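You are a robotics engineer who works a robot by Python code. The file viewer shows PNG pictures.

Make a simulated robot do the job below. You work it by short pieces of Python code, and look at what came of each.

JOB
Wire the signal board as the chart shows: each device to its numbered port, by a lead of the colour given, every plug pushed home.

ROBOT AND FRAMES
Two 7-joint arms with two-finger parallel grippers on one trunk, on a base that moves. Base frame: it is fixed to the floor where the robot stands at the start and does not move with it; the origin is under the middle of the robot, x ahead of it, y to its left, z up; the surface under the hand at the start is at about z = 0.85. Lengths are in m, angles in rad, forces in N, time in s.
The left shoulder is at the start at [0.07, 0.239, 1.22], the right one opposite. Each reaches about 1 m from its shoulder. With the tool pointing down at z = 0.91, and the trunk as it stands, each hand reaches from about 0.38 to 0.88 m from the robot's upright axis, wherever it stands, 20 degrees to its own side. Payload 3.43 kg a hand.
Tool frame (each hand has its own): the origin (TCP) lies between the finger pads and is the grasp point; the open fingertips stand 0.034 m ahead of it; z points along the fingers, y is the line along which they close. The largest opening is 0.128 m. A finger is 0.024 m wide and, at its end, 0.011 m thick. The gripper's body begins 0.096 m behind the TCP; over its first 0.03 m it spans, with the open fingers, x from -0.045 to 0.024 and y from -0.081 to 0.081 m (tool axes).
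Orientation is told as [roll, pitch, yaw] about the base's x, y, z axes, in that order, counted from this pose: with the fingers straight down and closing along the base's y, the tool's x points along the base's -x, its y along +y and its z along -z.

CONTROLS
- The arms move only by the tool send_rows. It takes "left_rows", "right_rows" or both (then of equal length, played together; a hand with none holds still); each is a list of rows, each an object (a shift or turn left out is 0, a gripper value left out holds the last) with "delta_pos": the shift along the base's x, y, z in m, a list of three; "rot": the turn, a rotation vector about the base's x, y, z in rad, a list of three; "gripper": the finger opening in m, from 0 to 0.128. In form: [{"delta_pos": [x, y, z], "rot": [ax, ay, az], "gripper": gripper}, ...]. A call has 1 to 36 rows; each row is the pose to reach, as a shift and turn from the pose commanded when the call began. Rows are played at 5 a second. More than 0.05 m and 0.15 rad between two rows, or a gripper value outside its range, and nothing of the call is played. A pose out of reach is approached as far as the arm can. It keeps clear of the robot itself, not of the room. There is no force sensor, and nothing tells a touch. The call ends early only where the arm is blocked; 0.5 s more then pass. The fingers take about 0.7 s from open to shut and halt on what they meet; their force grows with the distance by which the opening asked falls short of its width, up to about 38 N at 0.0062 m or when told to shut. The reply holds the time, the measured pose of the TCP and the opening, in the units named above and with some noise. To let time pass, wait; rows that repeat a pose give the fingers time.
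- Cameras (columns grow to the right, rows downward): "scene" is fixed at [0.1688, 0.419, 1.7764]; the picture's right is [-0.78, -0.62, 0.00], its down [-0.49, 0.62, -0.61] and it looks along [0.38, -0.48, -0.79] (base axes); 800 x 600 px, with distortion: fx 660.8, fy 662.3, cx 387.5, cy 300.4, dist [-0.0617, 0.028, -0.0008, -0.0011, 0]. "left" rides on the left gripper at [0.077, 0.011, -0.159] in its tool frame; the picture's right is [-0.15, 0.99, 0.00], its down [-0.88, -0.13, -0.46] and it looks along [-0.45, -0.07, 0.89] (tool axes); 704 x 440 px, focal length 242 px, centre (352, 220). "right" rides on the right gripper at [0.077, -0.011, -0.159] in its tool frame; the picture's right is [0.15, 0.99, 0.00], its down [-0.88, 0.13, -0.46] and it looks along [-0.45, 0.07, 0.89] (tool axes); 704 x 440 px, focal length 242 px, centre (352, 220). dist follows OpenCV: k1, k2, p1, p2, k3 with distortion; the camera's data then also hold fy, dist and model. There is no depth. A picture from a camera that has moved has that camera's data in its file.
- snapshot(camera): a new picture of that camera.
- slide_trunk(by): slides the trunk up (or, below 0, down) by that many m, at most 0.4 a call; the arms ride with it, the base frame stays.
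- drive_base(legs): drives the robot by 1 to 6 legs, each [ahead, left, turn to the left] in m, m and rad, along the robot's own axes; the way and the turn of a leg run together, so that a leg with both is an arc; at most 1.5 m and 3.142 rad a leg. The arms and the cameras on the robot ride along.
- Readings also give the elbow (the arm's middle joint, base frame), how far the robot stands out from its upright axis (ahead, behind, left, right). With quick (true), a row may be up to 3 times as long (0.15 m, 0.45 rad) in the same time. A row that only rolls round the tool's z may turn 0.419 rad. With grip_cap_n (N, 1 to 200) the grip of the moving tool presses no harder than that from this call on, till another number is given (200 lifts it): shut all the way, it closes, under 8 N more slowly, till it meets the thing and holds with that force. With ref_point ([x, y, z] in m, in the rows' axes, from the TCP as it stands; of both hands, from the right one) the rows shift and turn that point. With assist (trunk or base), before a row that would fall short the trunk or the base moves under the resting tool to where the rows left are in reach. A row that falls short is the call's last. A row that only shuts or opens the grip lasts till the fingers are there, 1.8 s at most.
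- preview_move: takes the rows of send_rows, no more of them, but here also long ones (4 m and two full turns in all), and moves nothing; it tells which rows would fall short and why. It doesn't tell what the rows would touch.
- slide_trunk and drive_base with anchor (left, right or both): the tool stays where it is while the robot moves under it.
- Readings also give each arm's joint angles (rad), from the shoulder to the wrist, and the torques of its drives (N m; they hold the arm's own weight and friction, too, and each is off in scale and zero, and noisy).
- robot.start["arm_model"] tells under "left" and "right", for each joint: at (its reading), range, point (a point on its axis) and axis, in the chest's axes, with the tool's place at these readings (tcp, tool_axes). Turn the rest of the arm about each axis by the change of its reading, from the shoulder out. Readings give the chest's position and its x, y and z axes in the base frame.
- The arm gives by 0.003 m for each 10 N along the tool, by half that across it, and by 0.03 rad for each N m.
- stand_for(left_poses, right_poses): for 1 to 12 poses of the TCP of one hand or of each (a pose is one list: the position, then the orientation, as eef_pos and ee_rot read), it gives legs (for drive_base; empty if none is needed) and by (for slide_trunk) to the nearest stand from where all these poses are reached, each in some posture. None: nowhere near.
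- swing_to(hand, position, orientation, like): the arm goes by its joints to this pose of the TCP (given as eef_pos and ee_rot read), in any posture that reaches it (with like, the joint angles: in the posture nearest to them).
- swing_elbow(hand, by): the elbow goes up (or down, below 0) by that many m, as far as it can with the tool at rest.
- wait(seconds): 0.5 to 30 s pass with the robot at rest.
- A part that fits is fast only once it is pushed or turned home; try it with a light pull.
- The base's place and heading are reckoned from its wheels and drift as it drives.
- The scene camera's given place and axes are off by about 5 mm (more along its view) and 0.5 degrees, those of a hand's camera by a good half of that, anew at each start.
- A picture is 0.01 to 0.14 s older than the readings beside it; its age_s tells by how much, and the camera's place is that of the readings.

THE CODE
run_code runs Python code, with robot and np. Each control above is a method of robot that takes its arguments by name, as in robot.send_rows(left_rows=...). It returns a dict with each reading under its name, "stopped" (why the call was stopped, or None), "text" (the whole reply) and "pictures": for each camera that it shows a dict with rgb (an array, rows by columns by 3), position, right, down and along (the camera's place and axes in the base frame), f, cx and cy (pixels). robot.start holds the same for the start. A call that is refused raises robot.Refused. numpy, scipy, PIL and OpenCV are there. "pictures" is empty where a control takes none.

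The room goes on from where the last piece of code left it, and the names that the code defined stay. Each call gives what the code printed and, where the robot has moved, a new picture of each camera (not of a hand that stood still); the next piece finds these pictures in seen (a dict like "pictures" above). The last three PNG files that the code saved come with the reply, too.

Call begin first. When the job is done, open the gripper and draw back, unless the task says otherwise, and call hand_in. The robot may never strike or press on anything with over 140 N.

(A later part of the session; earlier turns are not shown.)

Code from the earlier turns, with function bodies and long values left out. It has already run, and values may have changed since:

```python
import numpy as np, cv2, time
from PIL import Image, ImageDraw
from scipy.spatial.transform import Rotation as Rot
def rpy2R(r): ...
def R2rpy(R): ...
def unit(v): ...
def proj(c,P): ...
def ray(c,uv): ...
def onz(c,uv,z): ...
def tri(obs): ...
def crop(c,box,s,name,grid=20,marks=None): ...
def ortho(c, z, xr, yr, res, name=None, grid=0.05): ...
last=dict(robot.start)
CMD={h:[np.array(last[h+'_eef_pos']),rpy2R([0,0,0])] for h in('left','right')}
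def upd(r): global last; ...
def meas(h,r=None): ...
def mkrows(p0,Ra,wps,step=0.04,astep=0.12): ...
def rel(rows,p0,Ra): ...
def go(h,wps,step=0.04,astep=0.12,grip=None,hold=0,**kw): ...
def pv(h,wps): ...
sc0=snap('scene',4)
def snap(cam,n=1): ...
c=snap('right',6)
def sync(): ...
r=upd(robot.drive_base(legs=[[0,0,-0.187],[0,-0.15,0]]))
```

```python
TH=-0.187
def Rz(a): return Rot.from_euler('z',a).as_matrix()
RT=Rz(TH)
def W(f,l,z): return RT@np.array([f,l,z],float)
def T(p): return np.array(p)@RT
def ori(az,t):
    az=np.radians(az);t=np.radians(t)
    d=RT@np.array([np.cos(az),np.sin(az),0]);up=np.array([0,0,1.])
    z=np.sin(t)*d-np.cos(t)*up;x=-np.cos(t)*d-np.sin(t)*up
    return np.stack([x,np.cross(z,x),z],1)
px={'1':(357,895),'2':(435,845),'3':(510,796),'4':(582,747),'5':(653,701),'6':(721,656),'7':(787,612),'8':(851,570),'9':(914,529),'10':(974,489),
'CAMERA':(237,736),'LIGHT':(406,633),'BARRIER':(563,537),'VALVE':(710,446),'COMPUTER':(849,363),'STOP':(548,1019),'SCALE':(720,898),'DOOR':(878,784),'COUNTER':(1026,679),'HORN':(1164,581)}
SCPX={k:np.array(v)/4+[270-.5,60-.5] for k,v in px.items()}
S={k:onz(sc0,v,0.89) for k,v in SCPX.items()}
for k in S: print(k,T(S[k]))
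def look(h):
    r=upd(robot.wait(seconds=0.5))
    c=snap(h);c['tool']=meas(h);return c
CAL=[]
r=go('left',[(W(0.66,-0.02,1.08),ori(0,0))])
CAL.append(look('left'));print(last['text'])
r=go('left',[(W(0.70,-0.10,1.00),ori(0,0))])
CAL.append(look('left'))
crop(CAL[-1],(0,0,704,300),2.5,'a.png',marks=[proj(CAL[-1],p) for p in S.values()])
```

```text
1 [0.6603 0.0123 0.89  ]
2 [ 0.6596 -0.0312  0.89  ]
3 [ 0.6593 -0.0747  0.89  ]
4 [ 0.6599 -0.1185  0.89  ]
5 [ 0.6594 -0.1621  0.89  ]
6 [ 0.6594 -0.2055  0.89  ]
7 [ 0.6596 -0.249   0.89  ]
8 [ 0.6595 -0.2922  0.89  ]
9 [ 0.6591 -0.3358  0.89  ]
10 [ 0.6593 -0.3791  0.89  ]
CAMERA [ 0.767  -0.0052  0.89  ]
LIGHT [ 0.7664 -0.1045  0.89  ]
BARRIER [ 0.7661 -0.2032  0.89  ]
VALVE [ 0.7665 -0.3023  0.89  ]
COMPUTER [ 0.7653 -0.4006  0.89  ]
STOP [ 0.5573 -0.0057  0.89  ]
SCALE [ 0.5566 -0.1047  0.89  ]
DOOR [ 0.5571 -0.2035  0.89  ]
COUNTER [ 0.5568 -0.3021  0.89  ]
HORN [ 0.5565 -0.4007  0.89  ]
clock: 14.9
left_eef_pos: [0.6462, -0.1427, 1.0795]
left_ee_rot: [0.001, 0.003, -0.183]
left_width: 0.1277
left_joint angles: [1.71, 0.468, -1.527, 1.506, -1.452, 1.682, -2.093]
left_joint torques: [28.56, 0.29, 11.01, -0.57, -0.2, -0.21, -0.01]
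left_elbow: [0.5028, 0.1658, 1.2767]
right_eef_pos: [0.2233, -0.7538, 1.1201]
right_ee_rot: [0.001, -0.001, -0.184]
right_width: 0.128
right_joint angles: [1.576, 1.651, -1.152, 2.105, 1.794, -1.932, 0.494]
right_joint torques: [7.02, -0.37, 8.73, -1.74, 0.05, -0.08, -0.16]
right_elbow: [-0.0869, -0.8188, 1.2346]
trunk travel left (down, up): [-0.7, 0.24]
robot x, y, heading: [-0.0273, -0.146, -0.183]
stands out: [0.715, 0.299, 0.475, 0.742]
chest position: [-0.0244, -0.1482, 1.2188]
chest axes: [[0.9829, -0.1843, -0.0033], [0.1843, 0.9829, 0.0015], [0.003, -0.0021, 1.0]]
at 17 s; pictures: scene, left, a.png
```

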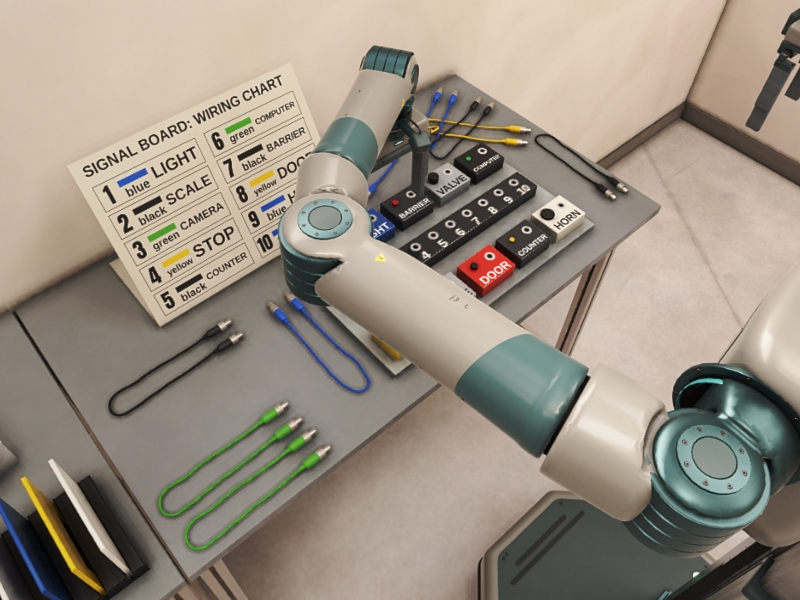

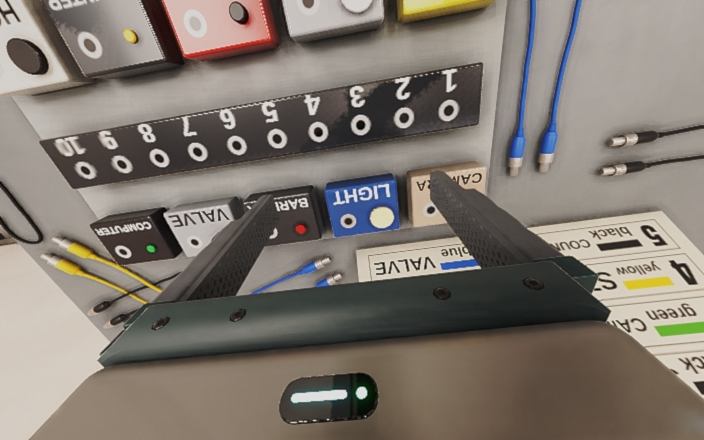

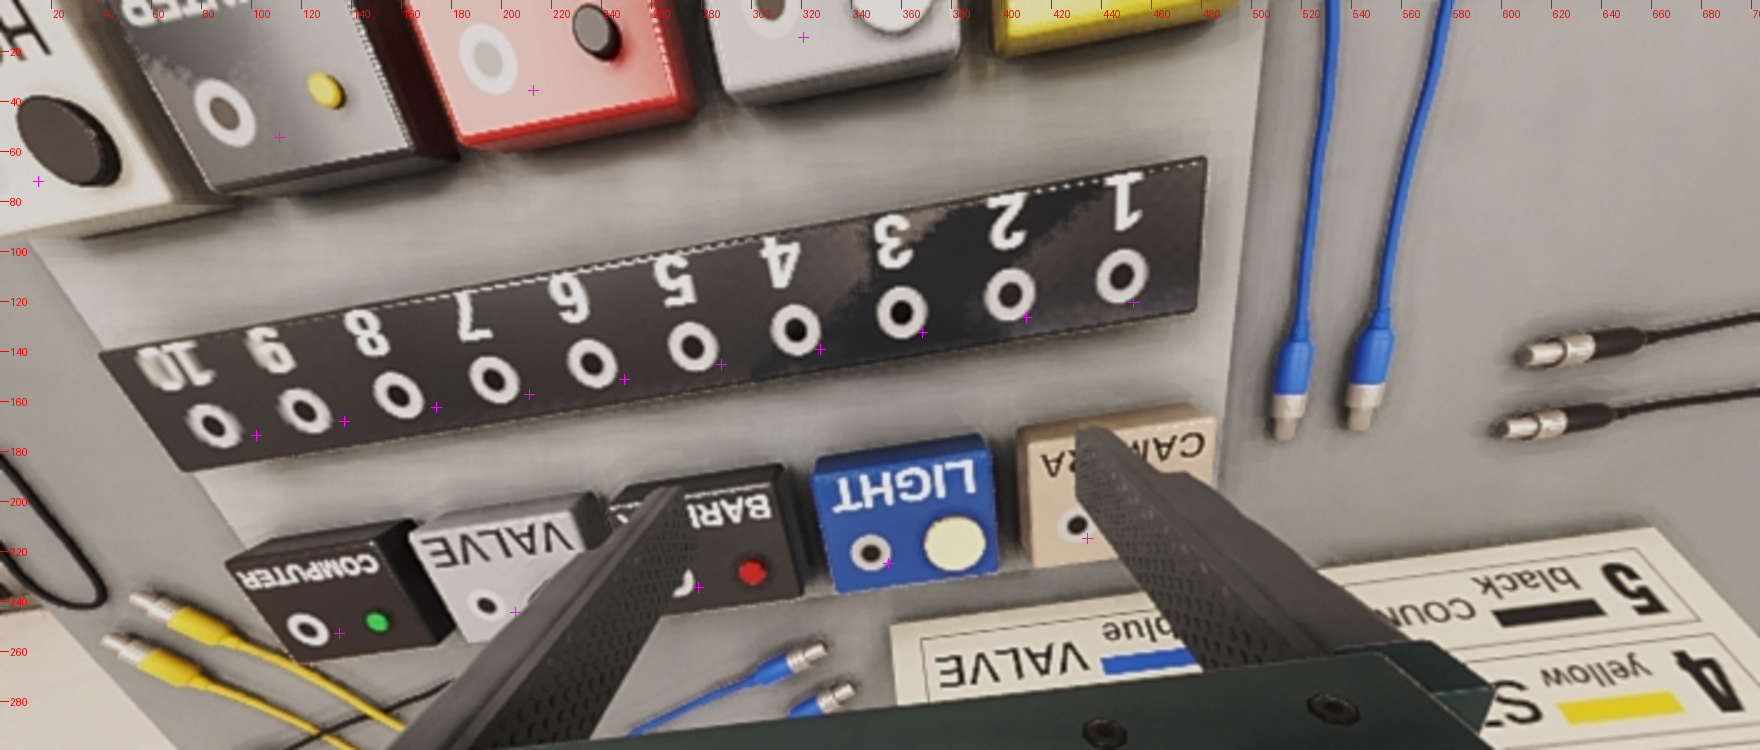

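```python
poses=[(W(0.62,-0.10,0.99),ori(0,15)),(W(0.62,-0.10,0.99),ori(0,40)),(W(0.64,-0.2,1.0),ori(-35,35)),(W(0.62,-0.12,1.0),ori(-70,30)),(W(0.62,-0.12,1.02),ori(-100,5)),(W(0.66,-0.12,1.0),ori(-140,-20)),(W(0.66,-0.1,1.0),ori(-180,-35))]
print(pv('left',poses))
for p in poses:
    go('left',[p]);CAL.append(look('left'));print(last['left_joint angles'],meas('left')[0]-p[0])
def sheet(cs,name,cols=2):
    ims=[c['rgb'] for c in cs]
    while len(ims)%cols: ims.append(ims[0]*0)
    Image.fromarray(np.vstack([np.hstack(ims[i:i+cols]) for i in range(0,len(ims),cols)])).save(name)
sheet(CAL,'a.png',3)
```

```text
left hand would fall short: row 4, 5, 6, 7 (row 4: joint 7 at its end (1 is at the shoulder); short by 0.007 m and 0.052 rad; another posture of the arm reaches the last pose; with assist the robot looks for a place from which the rows are in reach)
[1.611, 0.41, -1.628, 1.84, -1.81, 1.48, -1.7] [0.0007 0.001  0.0002]
[1.618, 0.417, -1.759, 2.114, -2.316, 1.522, -1.37] [ 0.0005  0.     -0.0003]
[1.655, 0.36, -1.738, 1.901, -2.089, 1.077, -2.044] [ 0.0011  0.0005 -0.0002]
[1.682, 0.571, -1.768, 1.869, -1.597, 0.881, -3.004] [ 0.0002 -0.0077  0.0007]
DEVIATION 0.020864343946678333 0.717103269614853 clock: 25.7
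left_eef_pos: [0.5869, -0.2411, 1.0007]
left_ee_rot: [0.003, -0.532, -1.366]
left_width: 0.1277
left_joint angles: [1.71, 0.565, -1.806, 1.869, -1.581, 0.853, -3.002]
left_joint torques: [26.58, 0.18, 11.28, -0.76, -0.21, -0.87, -0.04]
left_elbow: [0.4916, 0.2061, 1.2653]
left hand out of reach, approached as far as the arm can: row 1 (row 1: joint 7 at its end (1 is at the shoulder); short by 0.003 m and 0.105 rad)
right_eef_pos: [0.2243, -0.7543, 1.1209]
right_ee_rot: [0.001, -0.001, -0.184]
right_width: 0.128
right_joint angles: [1.6, 1.651, -1.178, 2.105, 1.791, -1.93, 0.492]
right_joint torques: [6.35, -0.68, 8.92, -1.66, 0.01, -0.06, -0.09]
right_elbow: [-0.0874, -0.8165, 1.2339]
left joints allow a turn about the tool's z of: [0.0, -5.934]
trunk travel left (down, up): [-0.7, 0.24]
robot x, y, heading: [-0.0273, -0.146, -0.183]
stands out: [0.702, 0.299, 0.514, 0.742]
chest position: [-0.0232, -0.148, 1.2209]
chest axes: [[0.9829, -0.1843, -0.003], [0.1843, 0.9829, 0.0016], [0.0027, -0.0021, 1.0]]
Traceback (most recent call last):
  File "code8", line 5, in <module>
    go('left',[p]);CAL.append(look('left'));print(last['left_joint angles'],meas('left')[0]-p[0])
    ~~^^^^^^^^^^^^
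  File "code3", line 16, in go
    print('DEVIATION',e,ea,r['text']);raise RuntimeError('dev')
                                      ^^^^^^^^^^^^^^^^^^^^^^^^^
RuntimeError: dev
at 26 s; pictures: scene, left
```

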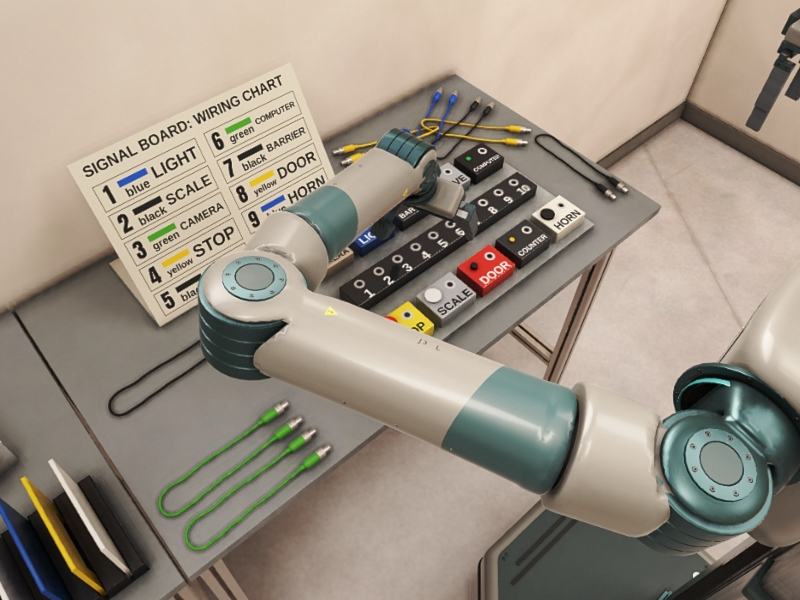

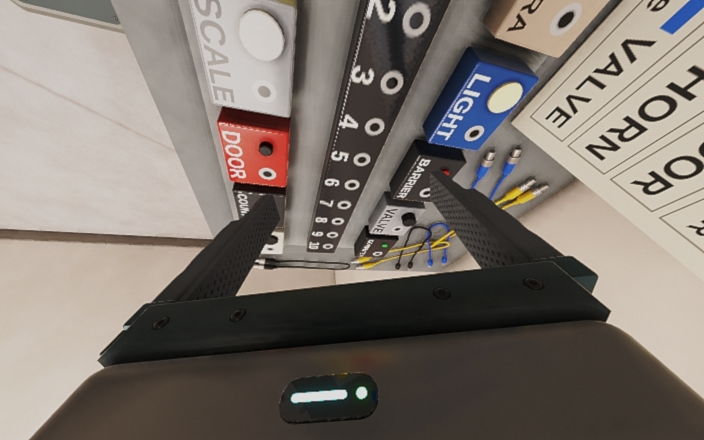

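```python
sync()
def go(h,wps,step=0.04,astep=0.12,grip=None,hold=0,check=True,tol=0.008,**kw):
    if check:
        t=pv(h,wps)
        if 'every row is in reach' not in t:
            print('PREVIEW:',t);raise RuntimeError('preview')
    rows=mkrows(*CMD[h],wps,step,astep)
    rows+= [rows[-1]]*hold
    while rows:
        ch=rows[:36];rows=rows[36:]
        rr=rel(ch,*CMD[h])
        if grip is not None:
            for x in rr:x['gripper']=grip
        r=upd(robot.send_rows(**{h+'_rows':rr},**kw))
        CMD[h]=[ch[-1][0].copy(),ch[-1][1].copy()]
        p,R=meas(h)
        e=np.linalg.norm(p-CMD[h][0]);ea=np.linalg.norm(Rot.from_matrix(R@CMD[h][1].T).as_rotvec())
        if r['stopped'] or e>tol or ea>0.05 or 'out of reach' in r['text']:
            print('DEVIATION',e,ea,r['text']);CMD[h]=[p,R];raise RuntimeError('dev')
    return r
poses=[(W(0.62,-0.05,1.02),ori(10,10)),(W(0.62,-0.05,1.0),ori(45,10)),(W(0.62,-0.05,1.0),ori(90,-15)),(W(0.62,-0.05,1.0),ori(90,-45)),(W(0.62,-0.05,1.0),ori(135,-45)),(W(0.62,-0.03,1.0),ori(180,-45)),(W(0.66,0.07,0.96),ori(180,-45))]
print(pv('left',poses))
for p in poses:
    go('left',[p]);CAL.append(look('left'));print(last['left_joint angles'],meas('left')[0]-p[0])
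def sheet(cs,name,cols=2):
    ims=[c['rgb'] for c in cs]
    while len(ims)%cols: ims.append(ims[0]*0)
    Image.fromarray(np.vstack([np.hstack(ims[i:i+cols]) for i in range(0,len(ims),cols)])).save(name)
sheet(CAL,'a.png',3)
```

```text
left hand would fall short: row 5, 6, 7 (row 5: joint 7 at its end (1 is at the shoulder); short by 0.002 m and 2.967 rad; another posture of the arm reaches the last pose; with assist the robot looks for a place from which the rows are in reach)
[1.874, 0.452, -1.904, 1.81, -1.525, 1.311, -1.642] [0.0011 0.0013 0.0002]
[1.862, 0.387, -1.948, 1.751, -1.501, 1.356, -1.042] [ 0.0011  0.0012 -0.0007]
[1.78, 0.571, -1.864, 1.719, -1.288, 1.136, -0.508] [ 0.0006  0.0011 -0.0005]
[1.513, 0.785, -1.63, 1.724, -1.052, 0.885, -0.871] [0.0015 0.0015 0.0002]
[1.63, 0.822, -1.81, 2.135, -2.194, 0.747, 0.806] [ 0.0009  0.002  -0.0003]
[1.529, 0.613, -1.688, 2.239, -2.475, 1.545, 1.674] [0.0012 0.0022 0.0002]
[1.487, 0.836, -1.744, 2.143, -2.55, 1.272, 1.513] [ 0.0014  0.0012 -0.0002]
at 42 s; pictures: scene, left
```

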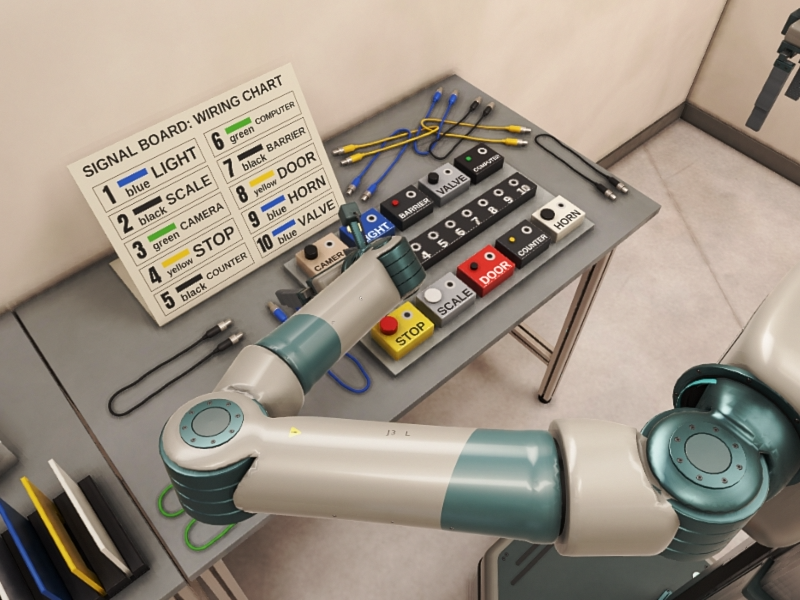

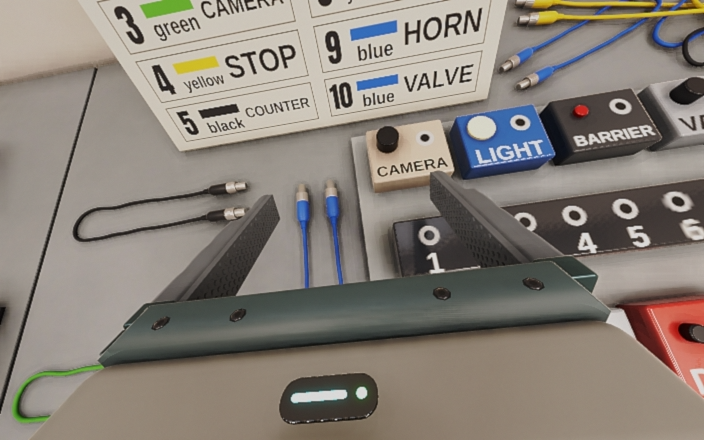

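```python
go('left',[(W(0.62,0.2,1.05),ori(180,-45))])
poses=[(W(0.55,-0.45,1.1),ori(0,0)),(W(0.66,-0.30,1.06),ori(0,0)),(W(0.70,-0.28,0.99),ori(0,0)),(W(0.62,-0.28,0.99),ori(0,15)),(W(0.62,-0.28,0.99),ori(0,40)),(W(0.64,-0.25,1.0),ori(35,35)),(W(0.62,-0.25,1.0),ori(65,30)),
(W(0.62,-0.3,1.02),ori(-10,10)),(W(0.62,-0.3,1.0),ori(-45,10)),(W(0.62,-0.3,1.0),ori(-90,-15)),(W(0.62,-0.3,1.0),ori(-90,-45)),(W(0.62,-0.3,1.0),ori(-135,-45)),(W(0.62,-0.3,1.0),ori(-180,-45))]
for p in poses:
    try:
        go('right',[p]);CAL.append(look('right'));print(last['right_joint angles'],meas('right')[0]-p[0])
    except RuntimeError as e:
        if str(e)!='preview': raise
```

```text
[1.665, 0.929, -1.363, 1.937, 1.728, -1.813, 1.033] [-0.0018  0.0023  0.0002]
[1.62, 0.511, -1.435, 1.548, 1.607, -1.73, 1.044] [-0.0005  0.0039  0.0009]
[1.524, 0.426, -1.468, 1.381, 1.511, -1.644, 0.951] [0.0005 0.0012 0.0002]
[1.518, 0.59, -1.511, 1.923, 1.288, -1.553, 1.33] [-0.      0.0007 -0.0006]
[1.461, 0.637, -1.616, 2.203, 0.735, -1.543, 1.599] [ 0.0002  0.001  -0.0007]
[1.548, 0.721, -1.635, 2.054, 1.065, -1.072, 0.857] [-0.002   0.0018 -0.0013]
[1.566, 0.744, -1.642, 1.925, 1.504, -0.983, 0.059] [-0.0004  0.0018  0.0003]
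[1.689, 0.599, -1.689, 1.864, 1.477, -1.471, 1.447] [-0.0014  0.0016 -0.0001]
[1.681, 0.539, -1.719, 1.812, 1.482, -1.539, 2.063] [-0.0016  0.0009 -0.0008]
[1.56, 0.695, -1.576, 1.747, 1.695, -1.332, 2.609] [-0.001   0.0012 -0.0007]
[1.304, 0.862, -1.358, 1.712, 1.983, -1.051, 2.246] [-0.0015  0.0009 -0.0005]
[0.545, 0.305, -0.168, 2.135, 0.82, -1.775, 3.012] [-0.0009  0.0014 -0.0008]
PREVIEW: right hand would fall short: row 1 (row 1: the arm would meet the robot's body; short by 0.0 m and 0.122 rad; another posture of the arm reaches the last pose; with assist the robot looks for a place from which the rows are in reach)
at 73 s; pictures: scene, right, left
```

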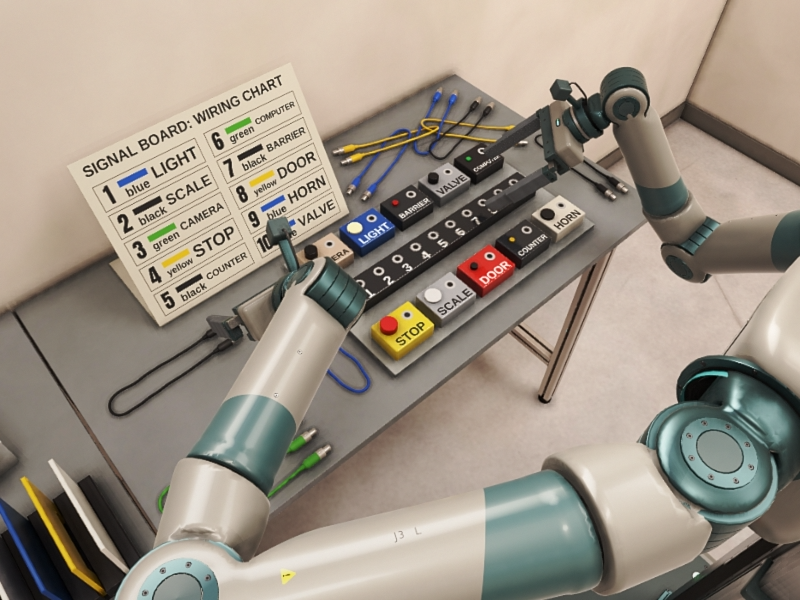

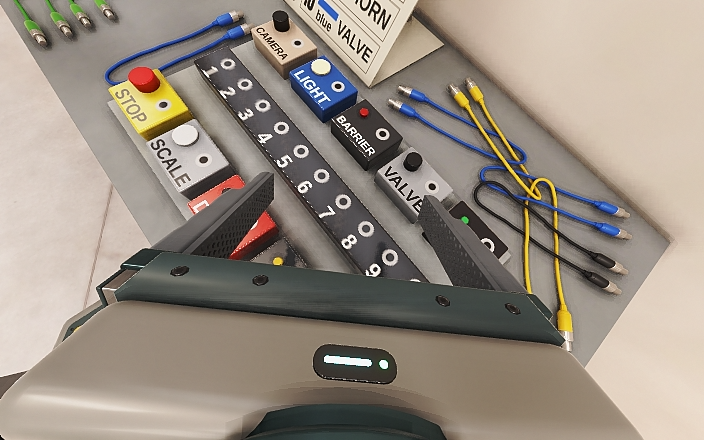

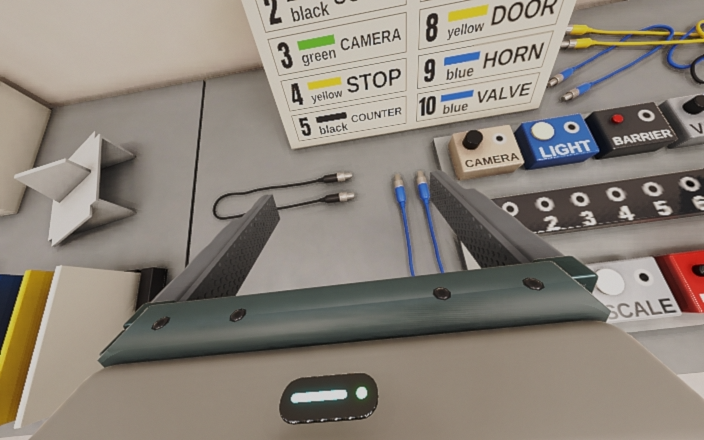

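```python
print(last['right_elbow'])
go('right',[(W(0.62,-0.3,1.05),ori(-90,-30))]);print(last['right_elbow'],last['right_joint angles'])
go('right',[(W(0.62,-0.35,1.08),ori(0,0))]);print(last['right_elbow'],last['right_joint angles'])
CAL.append(look('right'))
S={k:onz(sc0,v,0.88) for k,v in SCPX.items()}
def patch(c,P,half=0.02,res=0.00025):
    n=int(round(half/res));g=np.arange(-n,n+1)*res
    X,Y=np.meshgrid(g,g,indexing='ij')
    Q=np.stack([P[0]+X.ravel(),P[1]+Y.ravel(),np.full(X.size,P[2])],-1)
    uv=proj(c,Q).reshape(*X.shape,2).astype(np.float32)
    return cv2.remap(c['rgb'],uv[...,0],uv[...,1],cv2.INTER_CUBIC),g
def ringdet(c,P,search=0.01,res=0.00025):
    d=P-c['position']
    if d@c['along']<0.05: return None
    uv=proj(c,P);H,Wd=c['rgb'].shape[:2]
    if not(12<uv[0]<Wd-12 and 12<uv[1]<H-12): return None
    rr=0.0085
    im,g=patch(c,P,search+rr,res)
    gr=im.astype(np.float32).min(2)
    n=int(round(rr/res));gg=np.arange(-n,n+1)*res;R=np.hypot(*np.meshgrid(gg,gg))
    tpl=(1/(1+np.exp(-(R-0.0048)/0.0005))).astype(np.float32);mask=(R<=rr).astype(np.float32)
    m=cv2.matchTemplate(gr,tpl,cv2.TM_CCOEFF_NORMED,mask=mask);m=np.nan_to_num(m,nan=0,posinf=0,neginf=0)
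    i,j=np.unravel_index(m.argmax(),m.shape)
    if i in(0,m.shape[0]-1) or j in(0,m.shape[1]-1): return None
    di=0.5*(m[i-1,j]-m[i+1,j])/(m[i-1,j]-2*m[i,j]+m[i+1,j]);dj=0.5*(m[i,j-1]-m[i,j+1])/(m[i,j-1]-2*m[i,j]+m[i,j+1])
    Q=P+np.array([g[0]+(i+di+n)*res,g[0]+(j+dj+n)*res,0])
    return proj(c,Q),float(m[i,j]),Q
OBS=[]
for i,c in enumerate(CAL):
    o=[]
    for k,P in S.items():
        if np.linalg.norm(P-c['position'])>0.5: continue
        d=ringdet(c,P,0.013)
        if d and d[1]>0.85: OBS.append((i,k,d[0]));o.append(d[2]-P)
    print(i,c['cam'],len(o),np.median(o,0) if o else None)
```

```text
[0.2111, -0.5603, 0.9024]
[0.2903, -0.6507, 1.0533] [0.993, 0.517, -0.553, 1.745, 1.452, -1.866, 2.536]
[0.3065, -0.6965, 1.2532] [1.611, 0.66, -1.401, 1.726, 1.628, -1.756, 1.079]
0 left 2 [-0.0114 -0.0019  0.    ]
1 left 3 [-0.01   -0.0007  0.    ]
2 left 12 [-0.0076 -0.0031  0.    ]
3 left 11 [-0.0039 -0.0035  0.    ]
4 left 10 [-0.0078 -0.0047  0.    ]
5 left 8 [-0.0106 -0.0043  0.    ]
6 left 9 [-0.0098 -0.0037  0.    ]
7 left 9 [-0.0093 -0.0043  0.    ]
8 left 8 [-0.0112 -0.0061  0.    ]
9 left 5 [-0.0111 -0.0091  0.    ]
10 left 7 [-0.0078 -0.0073  0.    ]
11 left 7 [-0.007  -0.0033  0.    ]
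12 left 2 [-0.0078 -0.0048  0.    ]
13 right 6 [-0.0089 -0.0024  0.    ]
14 right 19 [-0.0102 -0.001   0.    ]
15 right 13 [-0.0118 -0.0017  0.    ]
16 right 17 [-0.0069 -0.0023  0.    ]
17 right 17 [ 0.0015 -0.0013  0.    ]
18 right 13 [-0.0014  0.0039  0.    ]
19 right 12 [-0.0042  0.0061  0.    ]
20 right 19 [-0.0096 -0.002   0.    ]
21 right 13 [-0.0112 -0.0035  0.    ]
22 right 0 None
23 right 2 [-0.012   0.0092  0.    ]
24 right 11 [-0.009   0.0085  0.    ]
25 right 15 [-0.009  -0.0018  0.    ]
at 78 s; pictures: scene, right
```

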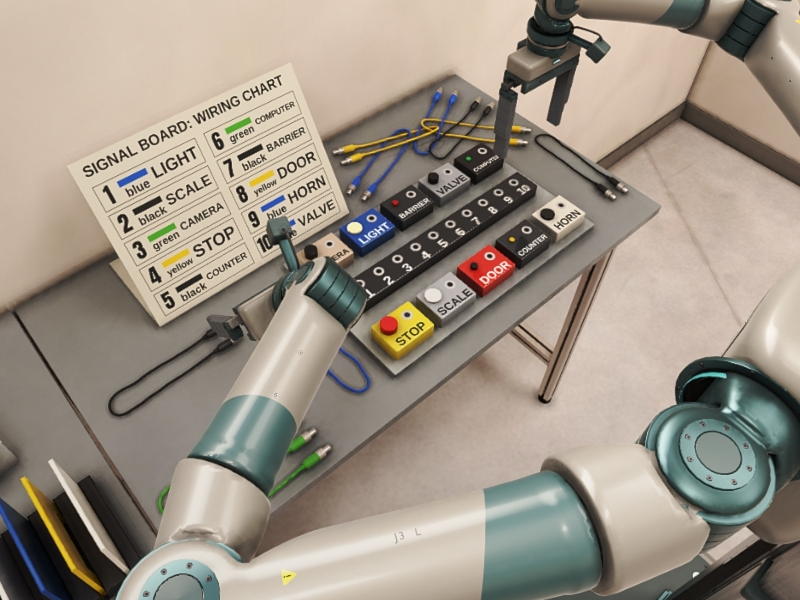

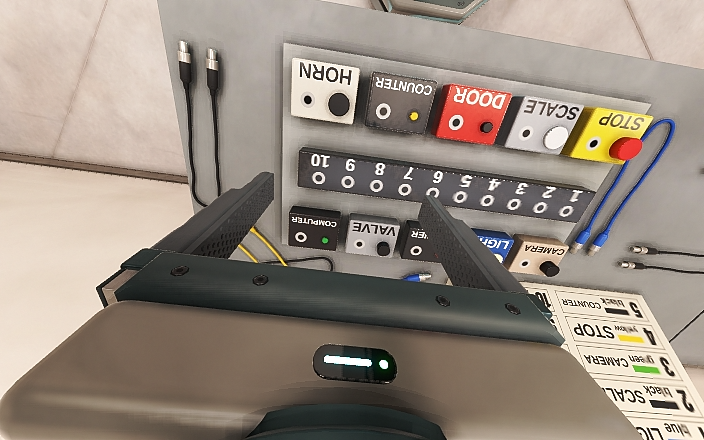

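```python
from scipy.optimize import least_squares
KEYS=list(S)
CORR={'left':np.zeros(7),'right':np.zeros(7),'scene':np.zeros(7)}
def fix(c,x=None):
    if x is None: x=CORR[c['cam']]
    raw=c.get('raw',c)
    A=np.stack([raw['right'],raw['down'],raw['along']],1)
    U,_,V=np.linalg.svd(A);A=U@V
    B=A@Rot.from_rotvec(x[:3]).as_matrix()
    d=dict(raw);d['raw']=raw;d['position']=raw['position']+A@x[3:6]
    d['right'],d['down'],d['along']=B.T
    d['f']=raw['f']*(1+x[6])
    if 'fy' in raw: d['fy']=raw['fy']*(1+x[6])
    return d
def BA(OBS,fitf=False):
    byv={}
    for i,k,uv in OBS: byv.setdefault(i,[]).append((KEYS.index(k),uv))
    def res(x):
        cr={'left':x[:7],'right':x[7:14]};P=x[14:].reshape(-1,3);out=[]
        for i,l in byv.items():
            c=fix(CAL[i],cr[CAL[i]['cam']])
            out.append((np.atleast_2d(proj(c,P[[a for a,b in l]]))-np.array([b for a,b in l])).ravel())
        w=np.array([10,10,10,20,20,20,10 if fitf else 1e4])
        out+= [x[:7]*w,x[7:14]*w]
        return np.concatenate(out)
    x0=np.r_[CORR['left'],CORR['right'],np.array([S[k] for k in KEYS]).ravel()]
    s=least_squares(res,x0,loss='soft_l1',f_scale=0.5,x_scale=0.001)
    r=res(s.x)[:-14].reshape(-1,2);n=0
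    info=[]
    for i,l in byv.items():
        rr=r[n:n+len(l)];n+=len(l);info.append((i,len(l),np.round(np.median(rr,0),2),round(float(np.median(np.linalg.norm(rr,axis=1))),2)))
    return s.x,info
for it in range(2):
    x,info=BA(OBS)
    CORR['left']=x[:7];CORR['right']=x[7:14];S={k:p for k,p in zip(KEYS,x[14:].reshape(-1,3))}
    if it==1: break
    OBS=[]
    for i,c in enumerate(CAL):
        c=fix(c)
        for k,P in S.items():
            if np.linalg.norm(P-c['position'])>0.42: continue
            d=ringdet(c,P,0.005)
            if d and d[1]>0.88: OBS.append((i,k,d[0]))
print(CORR)
for a in info: print(a)
for k in KEYS: print(k,T(S[k]))
```

```text
{'left': array([-0.0071, -0.0037,  0.0017,  0.0017, -0.0002,  0.0031, -0.    ]), 'right': array([ 0.0045,  0.0023,  0.001 ,  0.0027,  0.0036, -0.0041,  0.    ]), 'scene': array([0., 0., 0., 0., 0., 0., 0.])}
(0, 11, array([ 0.06, -0.07]), 0.16)
(1, 15, array([-0.6, -0.1]), 0.61)
(2, 17, array([ 0.17, -0.77]), 0.83)
(3, 15, array([-0.02,  0.07]), 0.38)
(4, 14, array([-0.07, -0.18]), 0.27)
(5, 12, array([-0.34,  0.29]), 0.44)
(6, 15, array([-0.3 , -0.24]), 0.49)
(7, 12, array([0.35, 0.23]), 0.43)
(8, 11, array([0.07, 1.02]), 1.03)
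(9, 12, array([0.33, 0.06]), 0.35)
(10, 13, array([0.4 , 0.74]), 0.86)
(11, 11, array([0.14, 0.  ]), 0.18)
(12, 7, array([-0.07, -0.68]), 0.74)
(13, 2, array([-0.2 ,  0.49]), 0.55)
(14, 15, array([-0.46, -0.28]), 0.55)
(15, 16, array([0.56, 0.18]), 0.62)
(16, 16, array([0.26, 0.35]), 0.56)
(17, 16, array([-0.1 , -0.38]), 0.43)
(18, 14, array([-0.88, -0.2 ]), 0.91)
(19, 12, array([-0.36,  0.55]), 0.74)
(20, 17, array([-0.14,  0.88]), 0.9)
(21, 16, array([ 0.4, -0.3]), 0.52)
(22, 10, array([0.32, 0.02]), 0.33)
(23, 11, array([ 0.46, -0.46]), 0.66)
(24, 12, array([0.54, 0.07]), 0.56)
(25, 10, array([ 0.07, -0.34]), 0.35)
1 [0.6526 0.0052 0.8924]
2 [ 0.6529 -0.0386  0.8924]
3 [ 0.6531 -0.0827  0.8924]
4 [ 0.6531 -0.1269  0.8926]
5 [ 0.6533 -0.171   0.8926]
6 [ 0.6535 -0.2149  0.8925]
7 [ 0.6538 -0.2588  0.8923]
8 [ 0.654  -0.3027  0.8924]
9 [ 0.6541 -0.3466  0.8924]
10 [ 0.6543 -0.3904  0.8925]
CAMERA [ 0.7599 -0.012   0.8926]
LIGHT [ 0.7602 -0.1123  0.8926]
BARRIER [ 0.7603 -0.2124  0.8924]
VALVE [ 0.7605 -0.3121  0.8923]
COMPUTER [ 0.7613 -0.4117  0.892 ]
STOP [ 0.5497 -0.0137  0.8931]
SCALE [ 0.5503 -0.1133  0.8925]
DOOR [ 0.5507 -0.2134  0.8923]
COUNTER [ 0.5512 -0.3132  0.8923]
HORN [ 0.5513 -0.413   0.8927]
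at 78 s; pictures: none, as the robot has not moved
```

```python
BM={str(i+1):np.array([0,(4.5-i)*0.044,0]) for i in range(10)}
for j,k in enumerate(['CAMERA','LIGHT','BARRIER','VALVE','COMPUTER']): BM[k]=np.array([0.107,-0.02+(2-j)*0.1,0])
for j,k in enumerate(['STOP','SCALE','DOOR','COUNTER','HORN']): BM[k]=np.array([-0.103,-0.02+(2-j)*0.1,0])
s=least_squares(lambda x:np.concatenate([Rz(x[3])@BM[k]+x[:3]-S[k] for k in KEYS]),[0.6,-0.3,0.89,-0.18])
BP=s.x;print(BP,np.abs(s.fun).max());print(s.fun.reshape(-1,3)*1000)
S0=dict(S);S={k:Rz(BP[3])@BM[k]+BP[:3] for k in KEYS}
def moved(c,x):
    d=dict(c);A=np.stack([c['right'],c['down'],c['along']],1)
    B=Rot.from_rotvec(x[:3]).as_matrix()@A
    d['right'],d['down'],d['along']=B.T;d['position']=c['position']+x[3:6];return d
USED=set()
def locate(c,search=0.005,thr=0.88,verbose=True,skip=(),sp=0.0012,sa=0.003):
    c=fix(c);ob=[]
    for k,P in S.items():
        if k in USED or k in skip or np.linalg.norm(P-c['position'])>0.5: continue
        d=ringdet(c,P,search)
        if d and d[1]>thr: ob.append((k,d[0]))
    c['ob']=ob;c['dx']=np.zeros(6)
    if not ob:
        if verbose: print('no rings')
        return c
    P=np.array([S[k] for k,_ in ob]);U=np.array([u for _,u in ob])
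    f=lambda x:np.r_[(np.atleast_2d(proj(moved(c,x),P))-U).ravel()/0.25,x[:3]/sa,x[3:]/sp]
    s=least_squares(f,np.zeros(6),loss='soft_l1',f_scale=1.5,x_scale=0.001)
    d=moved(c,s.x);d['dx']=s.x
    e=np.linalg.norm(s.fun[:-6].reshape(-1,2),axis=1)*0.25
    if verbose: print(c['cam'],len(ob),'rings dx',np.round(s.x*1000,1),'res med %.2f max %.2f'%(np.median(e),e.max()))
    return d
LC=[locate(c) for c in CAL]
go('left',[(W(0.715,0.11,0.93),ori(180,-45))])
v1=locate(look('left'))
crop(v1,(230,100,470,280),6,'a.png',10)
```

```text
[ 0.6062 -0.3109  0.8925 -0.1827] 0.0006217326984143678
[[-0.0026  0.0166  0.012 ]
 [-0.1195 -0.0779  0.0796]
 [-0.117   0.0346  0.0441]
 [ 0.0795  0.1444 -0.1047]
 [ 0.0664  0.2074 -0.128 ]
 [ 0.1086  0.1508 -0.0217]
 [-0.0263  0.0915  0.18  ]
 [-0.0221  0.003   0.1015]
 [ 0.0269 -0.1863  0.0423]
 [-0.0735 -0.3357 -0.0732]
 [-0.2925 -0.2228 -0.1563]
 [-0.0566 -0.015  -0.0988]
 [ 0.2768  0.0974  0.0575]
 [ 0.4297 -0.2279  0.1586]
 [ 0.0591 -0.5469  0.4226]
 [ 0.1286  0.5398 -0.6217]
 [-0.1753  0.1219 -0.0019]
 [-0.1077  0.2749  0.1971]
 [-0.2326  0.1201  0.1217]
 [ 0.05   -0.1899 -0.2109]]
left 16 rings dx [ 1.3  1.9  0.   0.5 -0.3  0.2] res med 0.09 max 0.21
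left 16 rings dx [ 0.1  2.1 -0.2  0.3 -0.5 -0.1] res med 0.07 max 0.28
left 18 rings dx [-0.6  1.5  0.1 -0.5  0.8 -0. ] res med 0.06 max 0.20
left 16 rings dx [-0.9 -1.4 -0.   0.4 -0.2 -0.9] res med 0.10 max 0.23
left 15 rings dx [-1.3  1.2 -0.3  0.3  0.3 -0.5] res med 0.08 max 0.22
left 15 rings dx [ 0.1 -0.3  0.8 -0.6 -0.4 -0. ] res med 0.07 max 0.32
left 17 rings dx [ 0.5  2.4 -0.7  0.3 -0.2  0.3] res med 0.06 max 0.17
left 12 rings dx [-1.3  0.9  0.4 -0.   0.9  0.9] res med 0.10 max 0.21
left 11 rings dx [-0.8 -0.3  0.7  0.2  1.4  0.2] res med 0.08 max 0.14
left 16 rings dx [-1.8  2.  -0.9  0.3  1.  -0.2] res med 0.04 max 0.28
left 17 rings dx [-1.5 -0.5 -1.2 -0.8  1.1 -0.6] res med 0.07 max 0.16
left 13 rings dx [-1.4 -2.4 -0.5 -0.6  0.2 -0.4] res med 0.05 max 0.16
left 7 rings dx [-2.5 -2.5  0.4  0.1  0.2 -0.9] res med 0.09 max 0.21
right 7 rings dx [-1.3 -2.   0.1  0.   0.1 -0. ] res med 0.07 max 0.16
right 19 rings dx [-3.2 -1.7 -1.4 -1.1  0.6  0.1] res med 0.06 max 0.25
right 16 rings dx [-2.4 -1.1 -1.1 -0.4  0.9  1.5] res med 0.10 max 0.99
right 17 rings dx [-2.5 -3.7 -1.3 -0.4  1.2 -0.6] res med 0.08 max 0.19
right 17 rings dx [-3.8 -5.2 -1.7 -1.9  0.9 -0.7] res med 0.12 max 0.27
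right 16 rings dx [-0.9 -3.6 -0.9 -0.  -0.4 -1. ] res med 0.12 max 0.21
right 14 rings dx [ 2.2 -2.5 -0.8 -0.3 -0.5  0.5] res med 0.08 max 0.20
right 19 rings dx [-4.7 -3.1 -1.6 -0.5  1.2  1.1] res med 0.07 max 0.19
right 16 rings dx [-3.3 -0.3 -0.4  0.3  1.4 -0.9] res med 0.08 max 0.18
right 10 rings dx [-1.   2.1 -0.9  0.9  0.4  0.4] res med 0.09 max 0.19
right 15 rings dx [-2.1  1.3 -2.3  0.5  1.1  1. ] res med 0.08 max 0.24
right 15 rings dx [-0.6  1.8 -1.1  0.9 -0.1  0.1] res med 0.04 max 0.13
right 16 rings dx [-2.6 -1.1  0.1 -1.1  0.9  0.6] res med 0.06 max 0.18
left 3 rings dx [-0.2 -3.3 -0.4  1.2  0.3 -0.6] res med 0.10 max 0.11
at 81 s; pictures: scene, left, a.png
```

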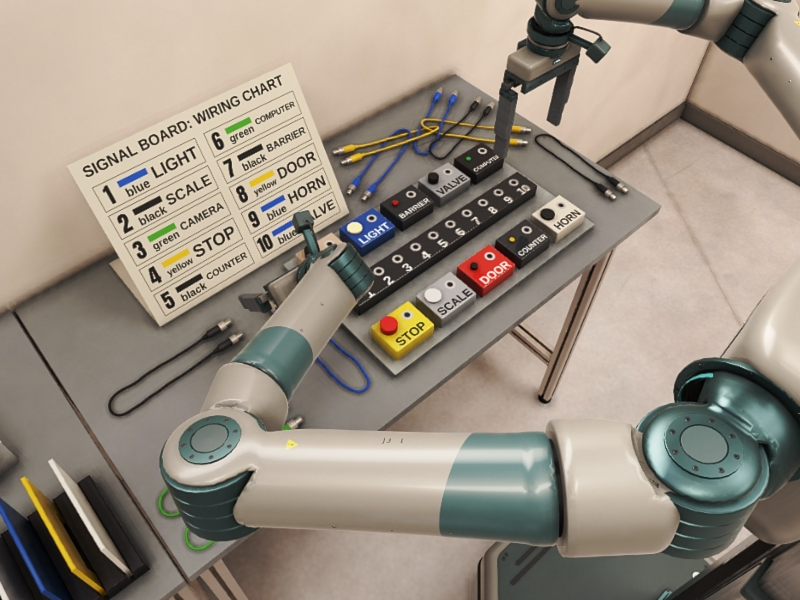

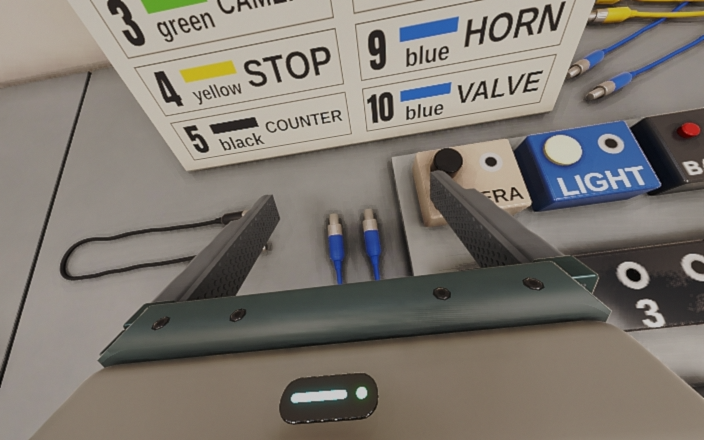

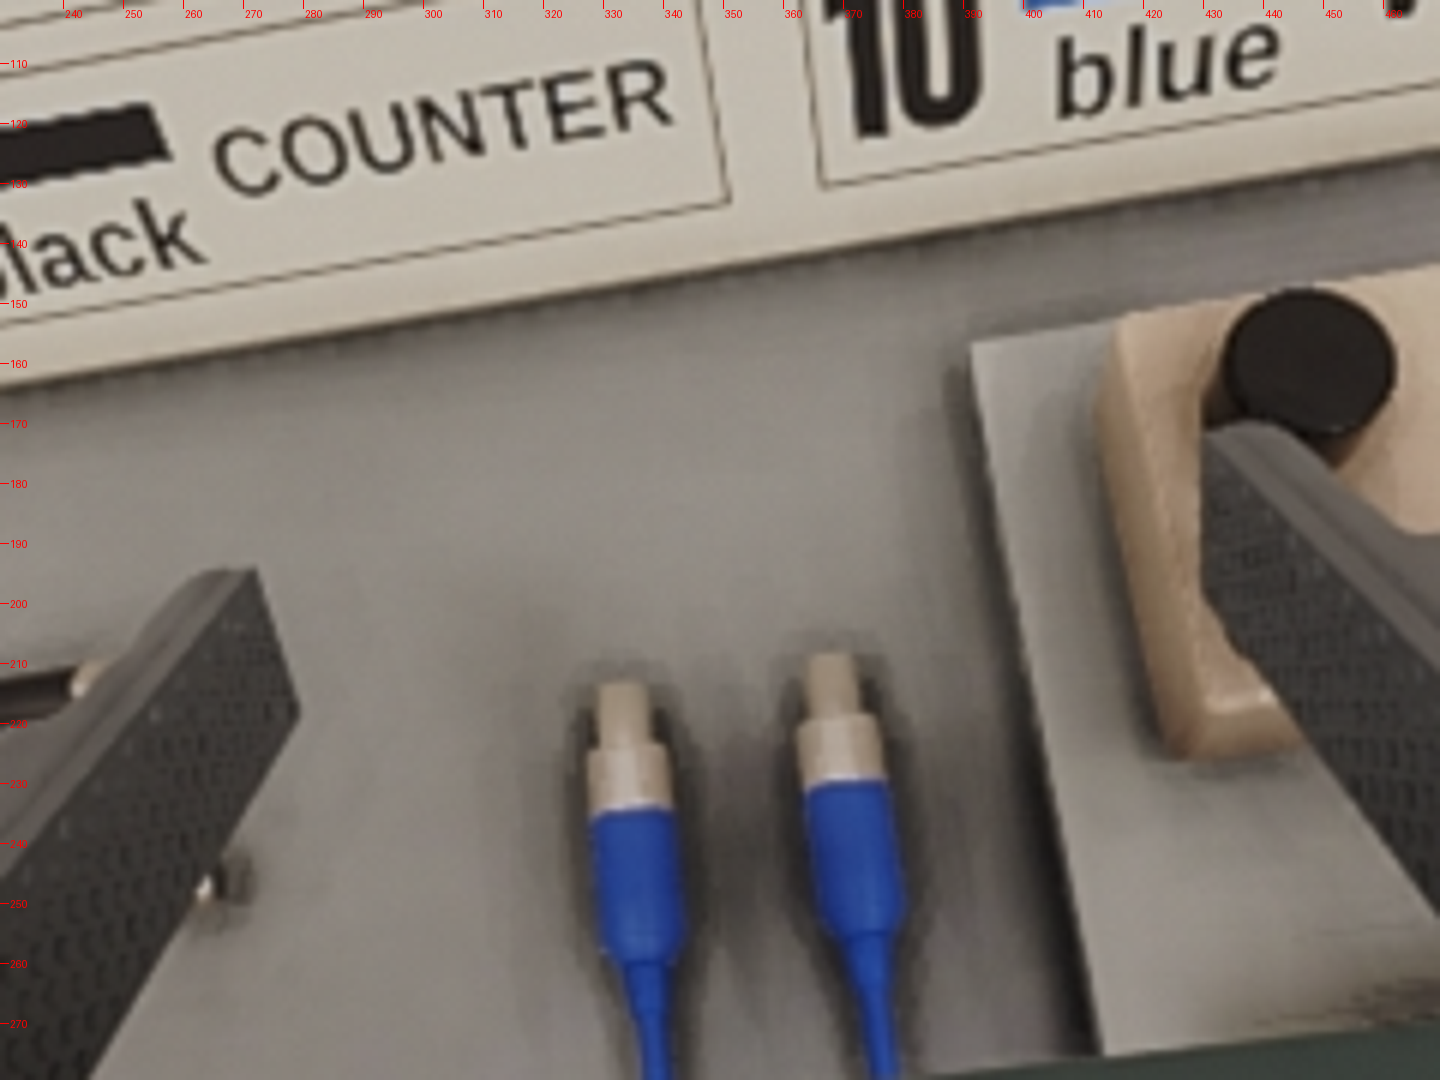

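```python
def orthoT(c,z,fr,lr,res,name=None,grid=0.01,marks=None):
    xs=np.arange(fr[1],fr[0],-res);ys=np.arange(lr[1],lr[0],-res)
    X,Y=np.meshgrid(xs,ys,indexing='ij')
    uv=proj(c,np.stack([X.ravel(),Y.ravel(),np.full(X.size,z)],-1)@RT.T).reshape(*X.shape,2).astype(np.float32)
    im=Image.fromarray(cv2.remap(c['rgb'],uv[...,0],uv[...,1],cv2.INTER_CUBIC))
    d=ImageDraw.Draw(im)
    if grid:
        gx=np.arange(np.ceil(fr[0]/grid),fr[1]/grid)*grid;gy=np.arange(np.ceil(lr[0]/grid),lr[1]/grid)*grid
        for x in gx: d.text((2,(fr[1]-x)/res-5),'%.2f'%x,fill=(255,0,0))
        for y in gy: d.text(((lr[1]-y)/res-10,2),'%.2f'%y,fill=(255,0,0))
        for x in gx:
            for y in gy:
                a=(lr[1]-y)/res;b=(fr[1]-x)/res
                d.line([a-2,b,a+2,b],fill=(255,0,0));d.line([a,b-2,a,b+2],fill=(255,0,0))
    if marks is not None:
        for m in marks:
            m=T(m);a=(lr[1]-m[1])/res;b=(fr[1]-m[0])/res
            d.ellipse([a-3,b-3,a+3,b+3],outline=(255,0,255))
    if name: im.save(name)
    return im
def hcat(ims,name=None):
    H=max(i.height for i in ims);o=Image.new('RGB',(sum(i.width for i in ims),H));x=0
    for i in ims:o.paste(i,(x,0));x+=i.width
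    if name:o.save(name)
    return o
views=[v1,LC[12],LC[1],LC[2],LC[14],LC[9]]
hcat([orthoT(c,0.858,(0.64,0.78),(0.08,0.16),0.00025) for c in views],'a.png')
print([T(c['position']) for c in views])
# lateral centre of the blue bodies in each view against assumed height
for z in (0.855,0.858,0.861):
    out=[]
    for c in views:
        im=np.array(orthoT(c,z,(0.70,0.76),(0.08,0.16),0.00025,grid=0)).astype(float)
        b=np.clip((im[...,2]-im[...,0]-30)/30,0,1)
        ls=0.16-np.arange(b.shape[1])*0.00025;fs=0.76-np.arange(b.shape[0])*0.00025
        rows=(fs>0.712)&(fs<0.722);pr=b[rows].mean(0);m=ls>0.12
        out.append([round(float((pr*ls*k).sum()/((pr*k).sum()+1e-9)),4) for k in(m,~m)]+[round(float((pr*m).sum()*0.00025),4)])
    print(z,out)
```

```text
[array([0.6585, 0.1011, 1.0917]), array([0.6029, 0.0599, 1.1228]), array([ 0.6256, -0.0864,  1.1557]), array([ 0.5072, -0.0853,  1.1207]), array([ 0.5816, -0.3046,  1.2257]), array([0.6077, 0.0096, 1.1628])]
0.855 [[0.1368, 0.1004, 0.0138], [0.1372, 0.1008, 0.015], [0.1387, 0.1023, 0.0168], [0.1391, 0.1027, 0.0176], [0.1401, 0.104, 0.0203], [0.0, 0.1104, 0.0]]
0.858 [[0.1364, 0.1004, 0.0132], [0.1364, 0.1004, 0.0145], [0.1366, 0.1006, 0.0159], [0.1369, 0.1009, 0.0166], [0.1368, 0.101, 0.0193], [0.0, 0.1095, 0.0]]
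0.861 [[0.136, 0.1004, 0.0119], [0.1357, 0.1, 0.0135], [0.1345, 0.0988, 0.0145], [0.135, 0.0993, 0.0145], [0.1335, 0.0979, 0.0174], [0.0, 0.1089, 0.0]]
at 81 s; pictures: a.png
```

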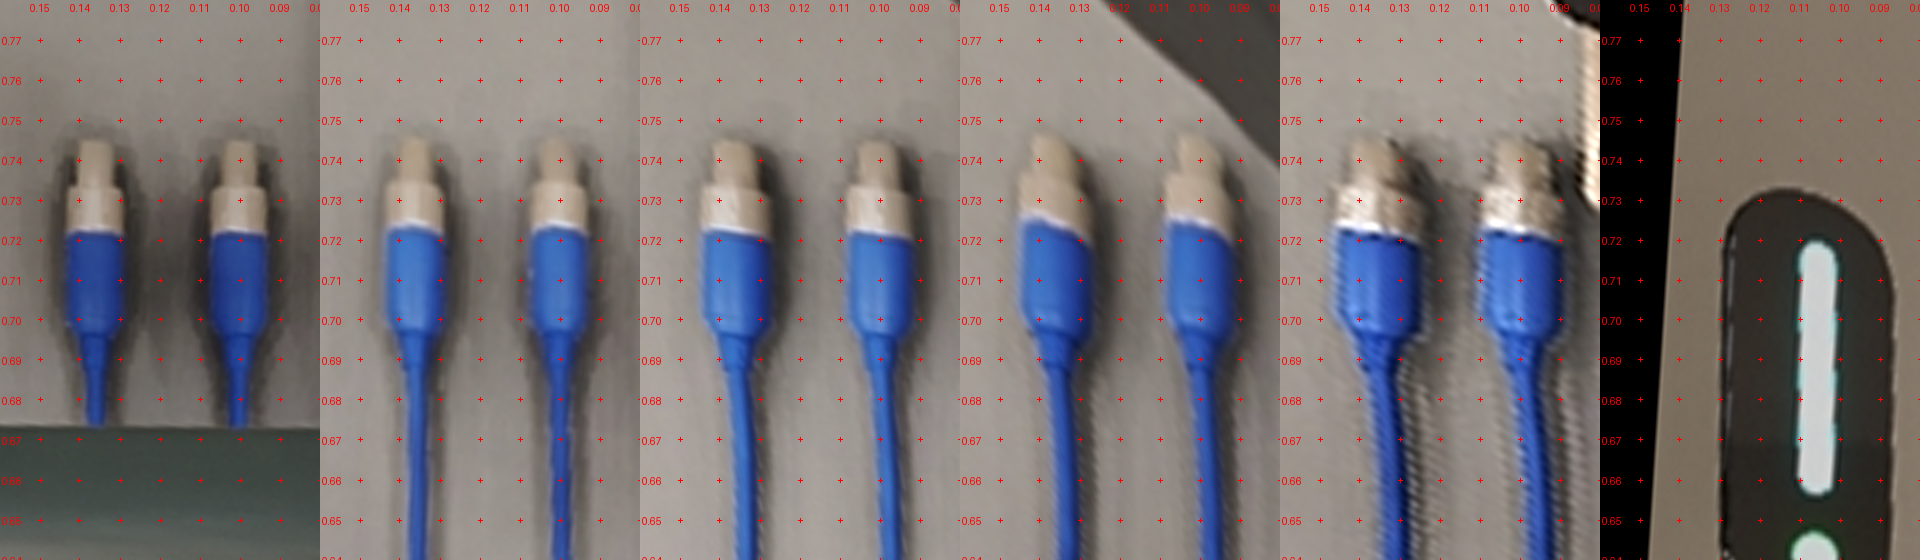

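```python
def truetool(c):
    p,R=c['tool'];x=c['dx'];cp=c['position']-x[3:]
    Q=Rot.from_rotvec(x[:3]).as_matrix()
    return c['position']+Q@(p-cp),Q@R
def grip(h,w,n=2,**kw):
    return upd(robot.send_rows(**{h+'_rows':[dict(gripper=w)]*n},**kw))
def fingermarks(c,w):
    p,R=truetool(c)
    return [proj(c,p+R@[a,b*w/2,z]) for a in(-.012,.012) for b in(-1,1) for z in(0.034,0.0)]
ims=[]
v2=locate(look('right'))
for c in(v1,v2): ims.append(crop(c,(250,160,460,250),8,None,10,marks=fingermarks(c,0.128)))
Image.fromarray(np.vstack([np.array(i) for i in ims])).save('a.png')
grip('left',0.026);grip('right',0.026)
v3=locate(look('left'));v4=locate(look('right'));print(last['left_width'],last['right_width'])
hcat([crop(c,(305,160,400,290),9,None,10,marks=fingermarks(c,last[c['cam']+'_width'])) for c in(v3,v4)],'b.png')
```

```text
right 16 rings dx [-2.7 -1.  -0.  -1.1  0.9  0.6] res med 0.07 max 0.15
left 3 rings dx [ 0.4 -1.  -1.4 -0.5  0.7 -1.3] res med 0.13 max 0.14
right 16 rings dx [-2.6 -2.  -1.4 -0.6 -0.   0.5] res med 0.07 max 0.18
0.026 0.0259
at 85 s; pictures: scene, right, left, a.png, b.png
```

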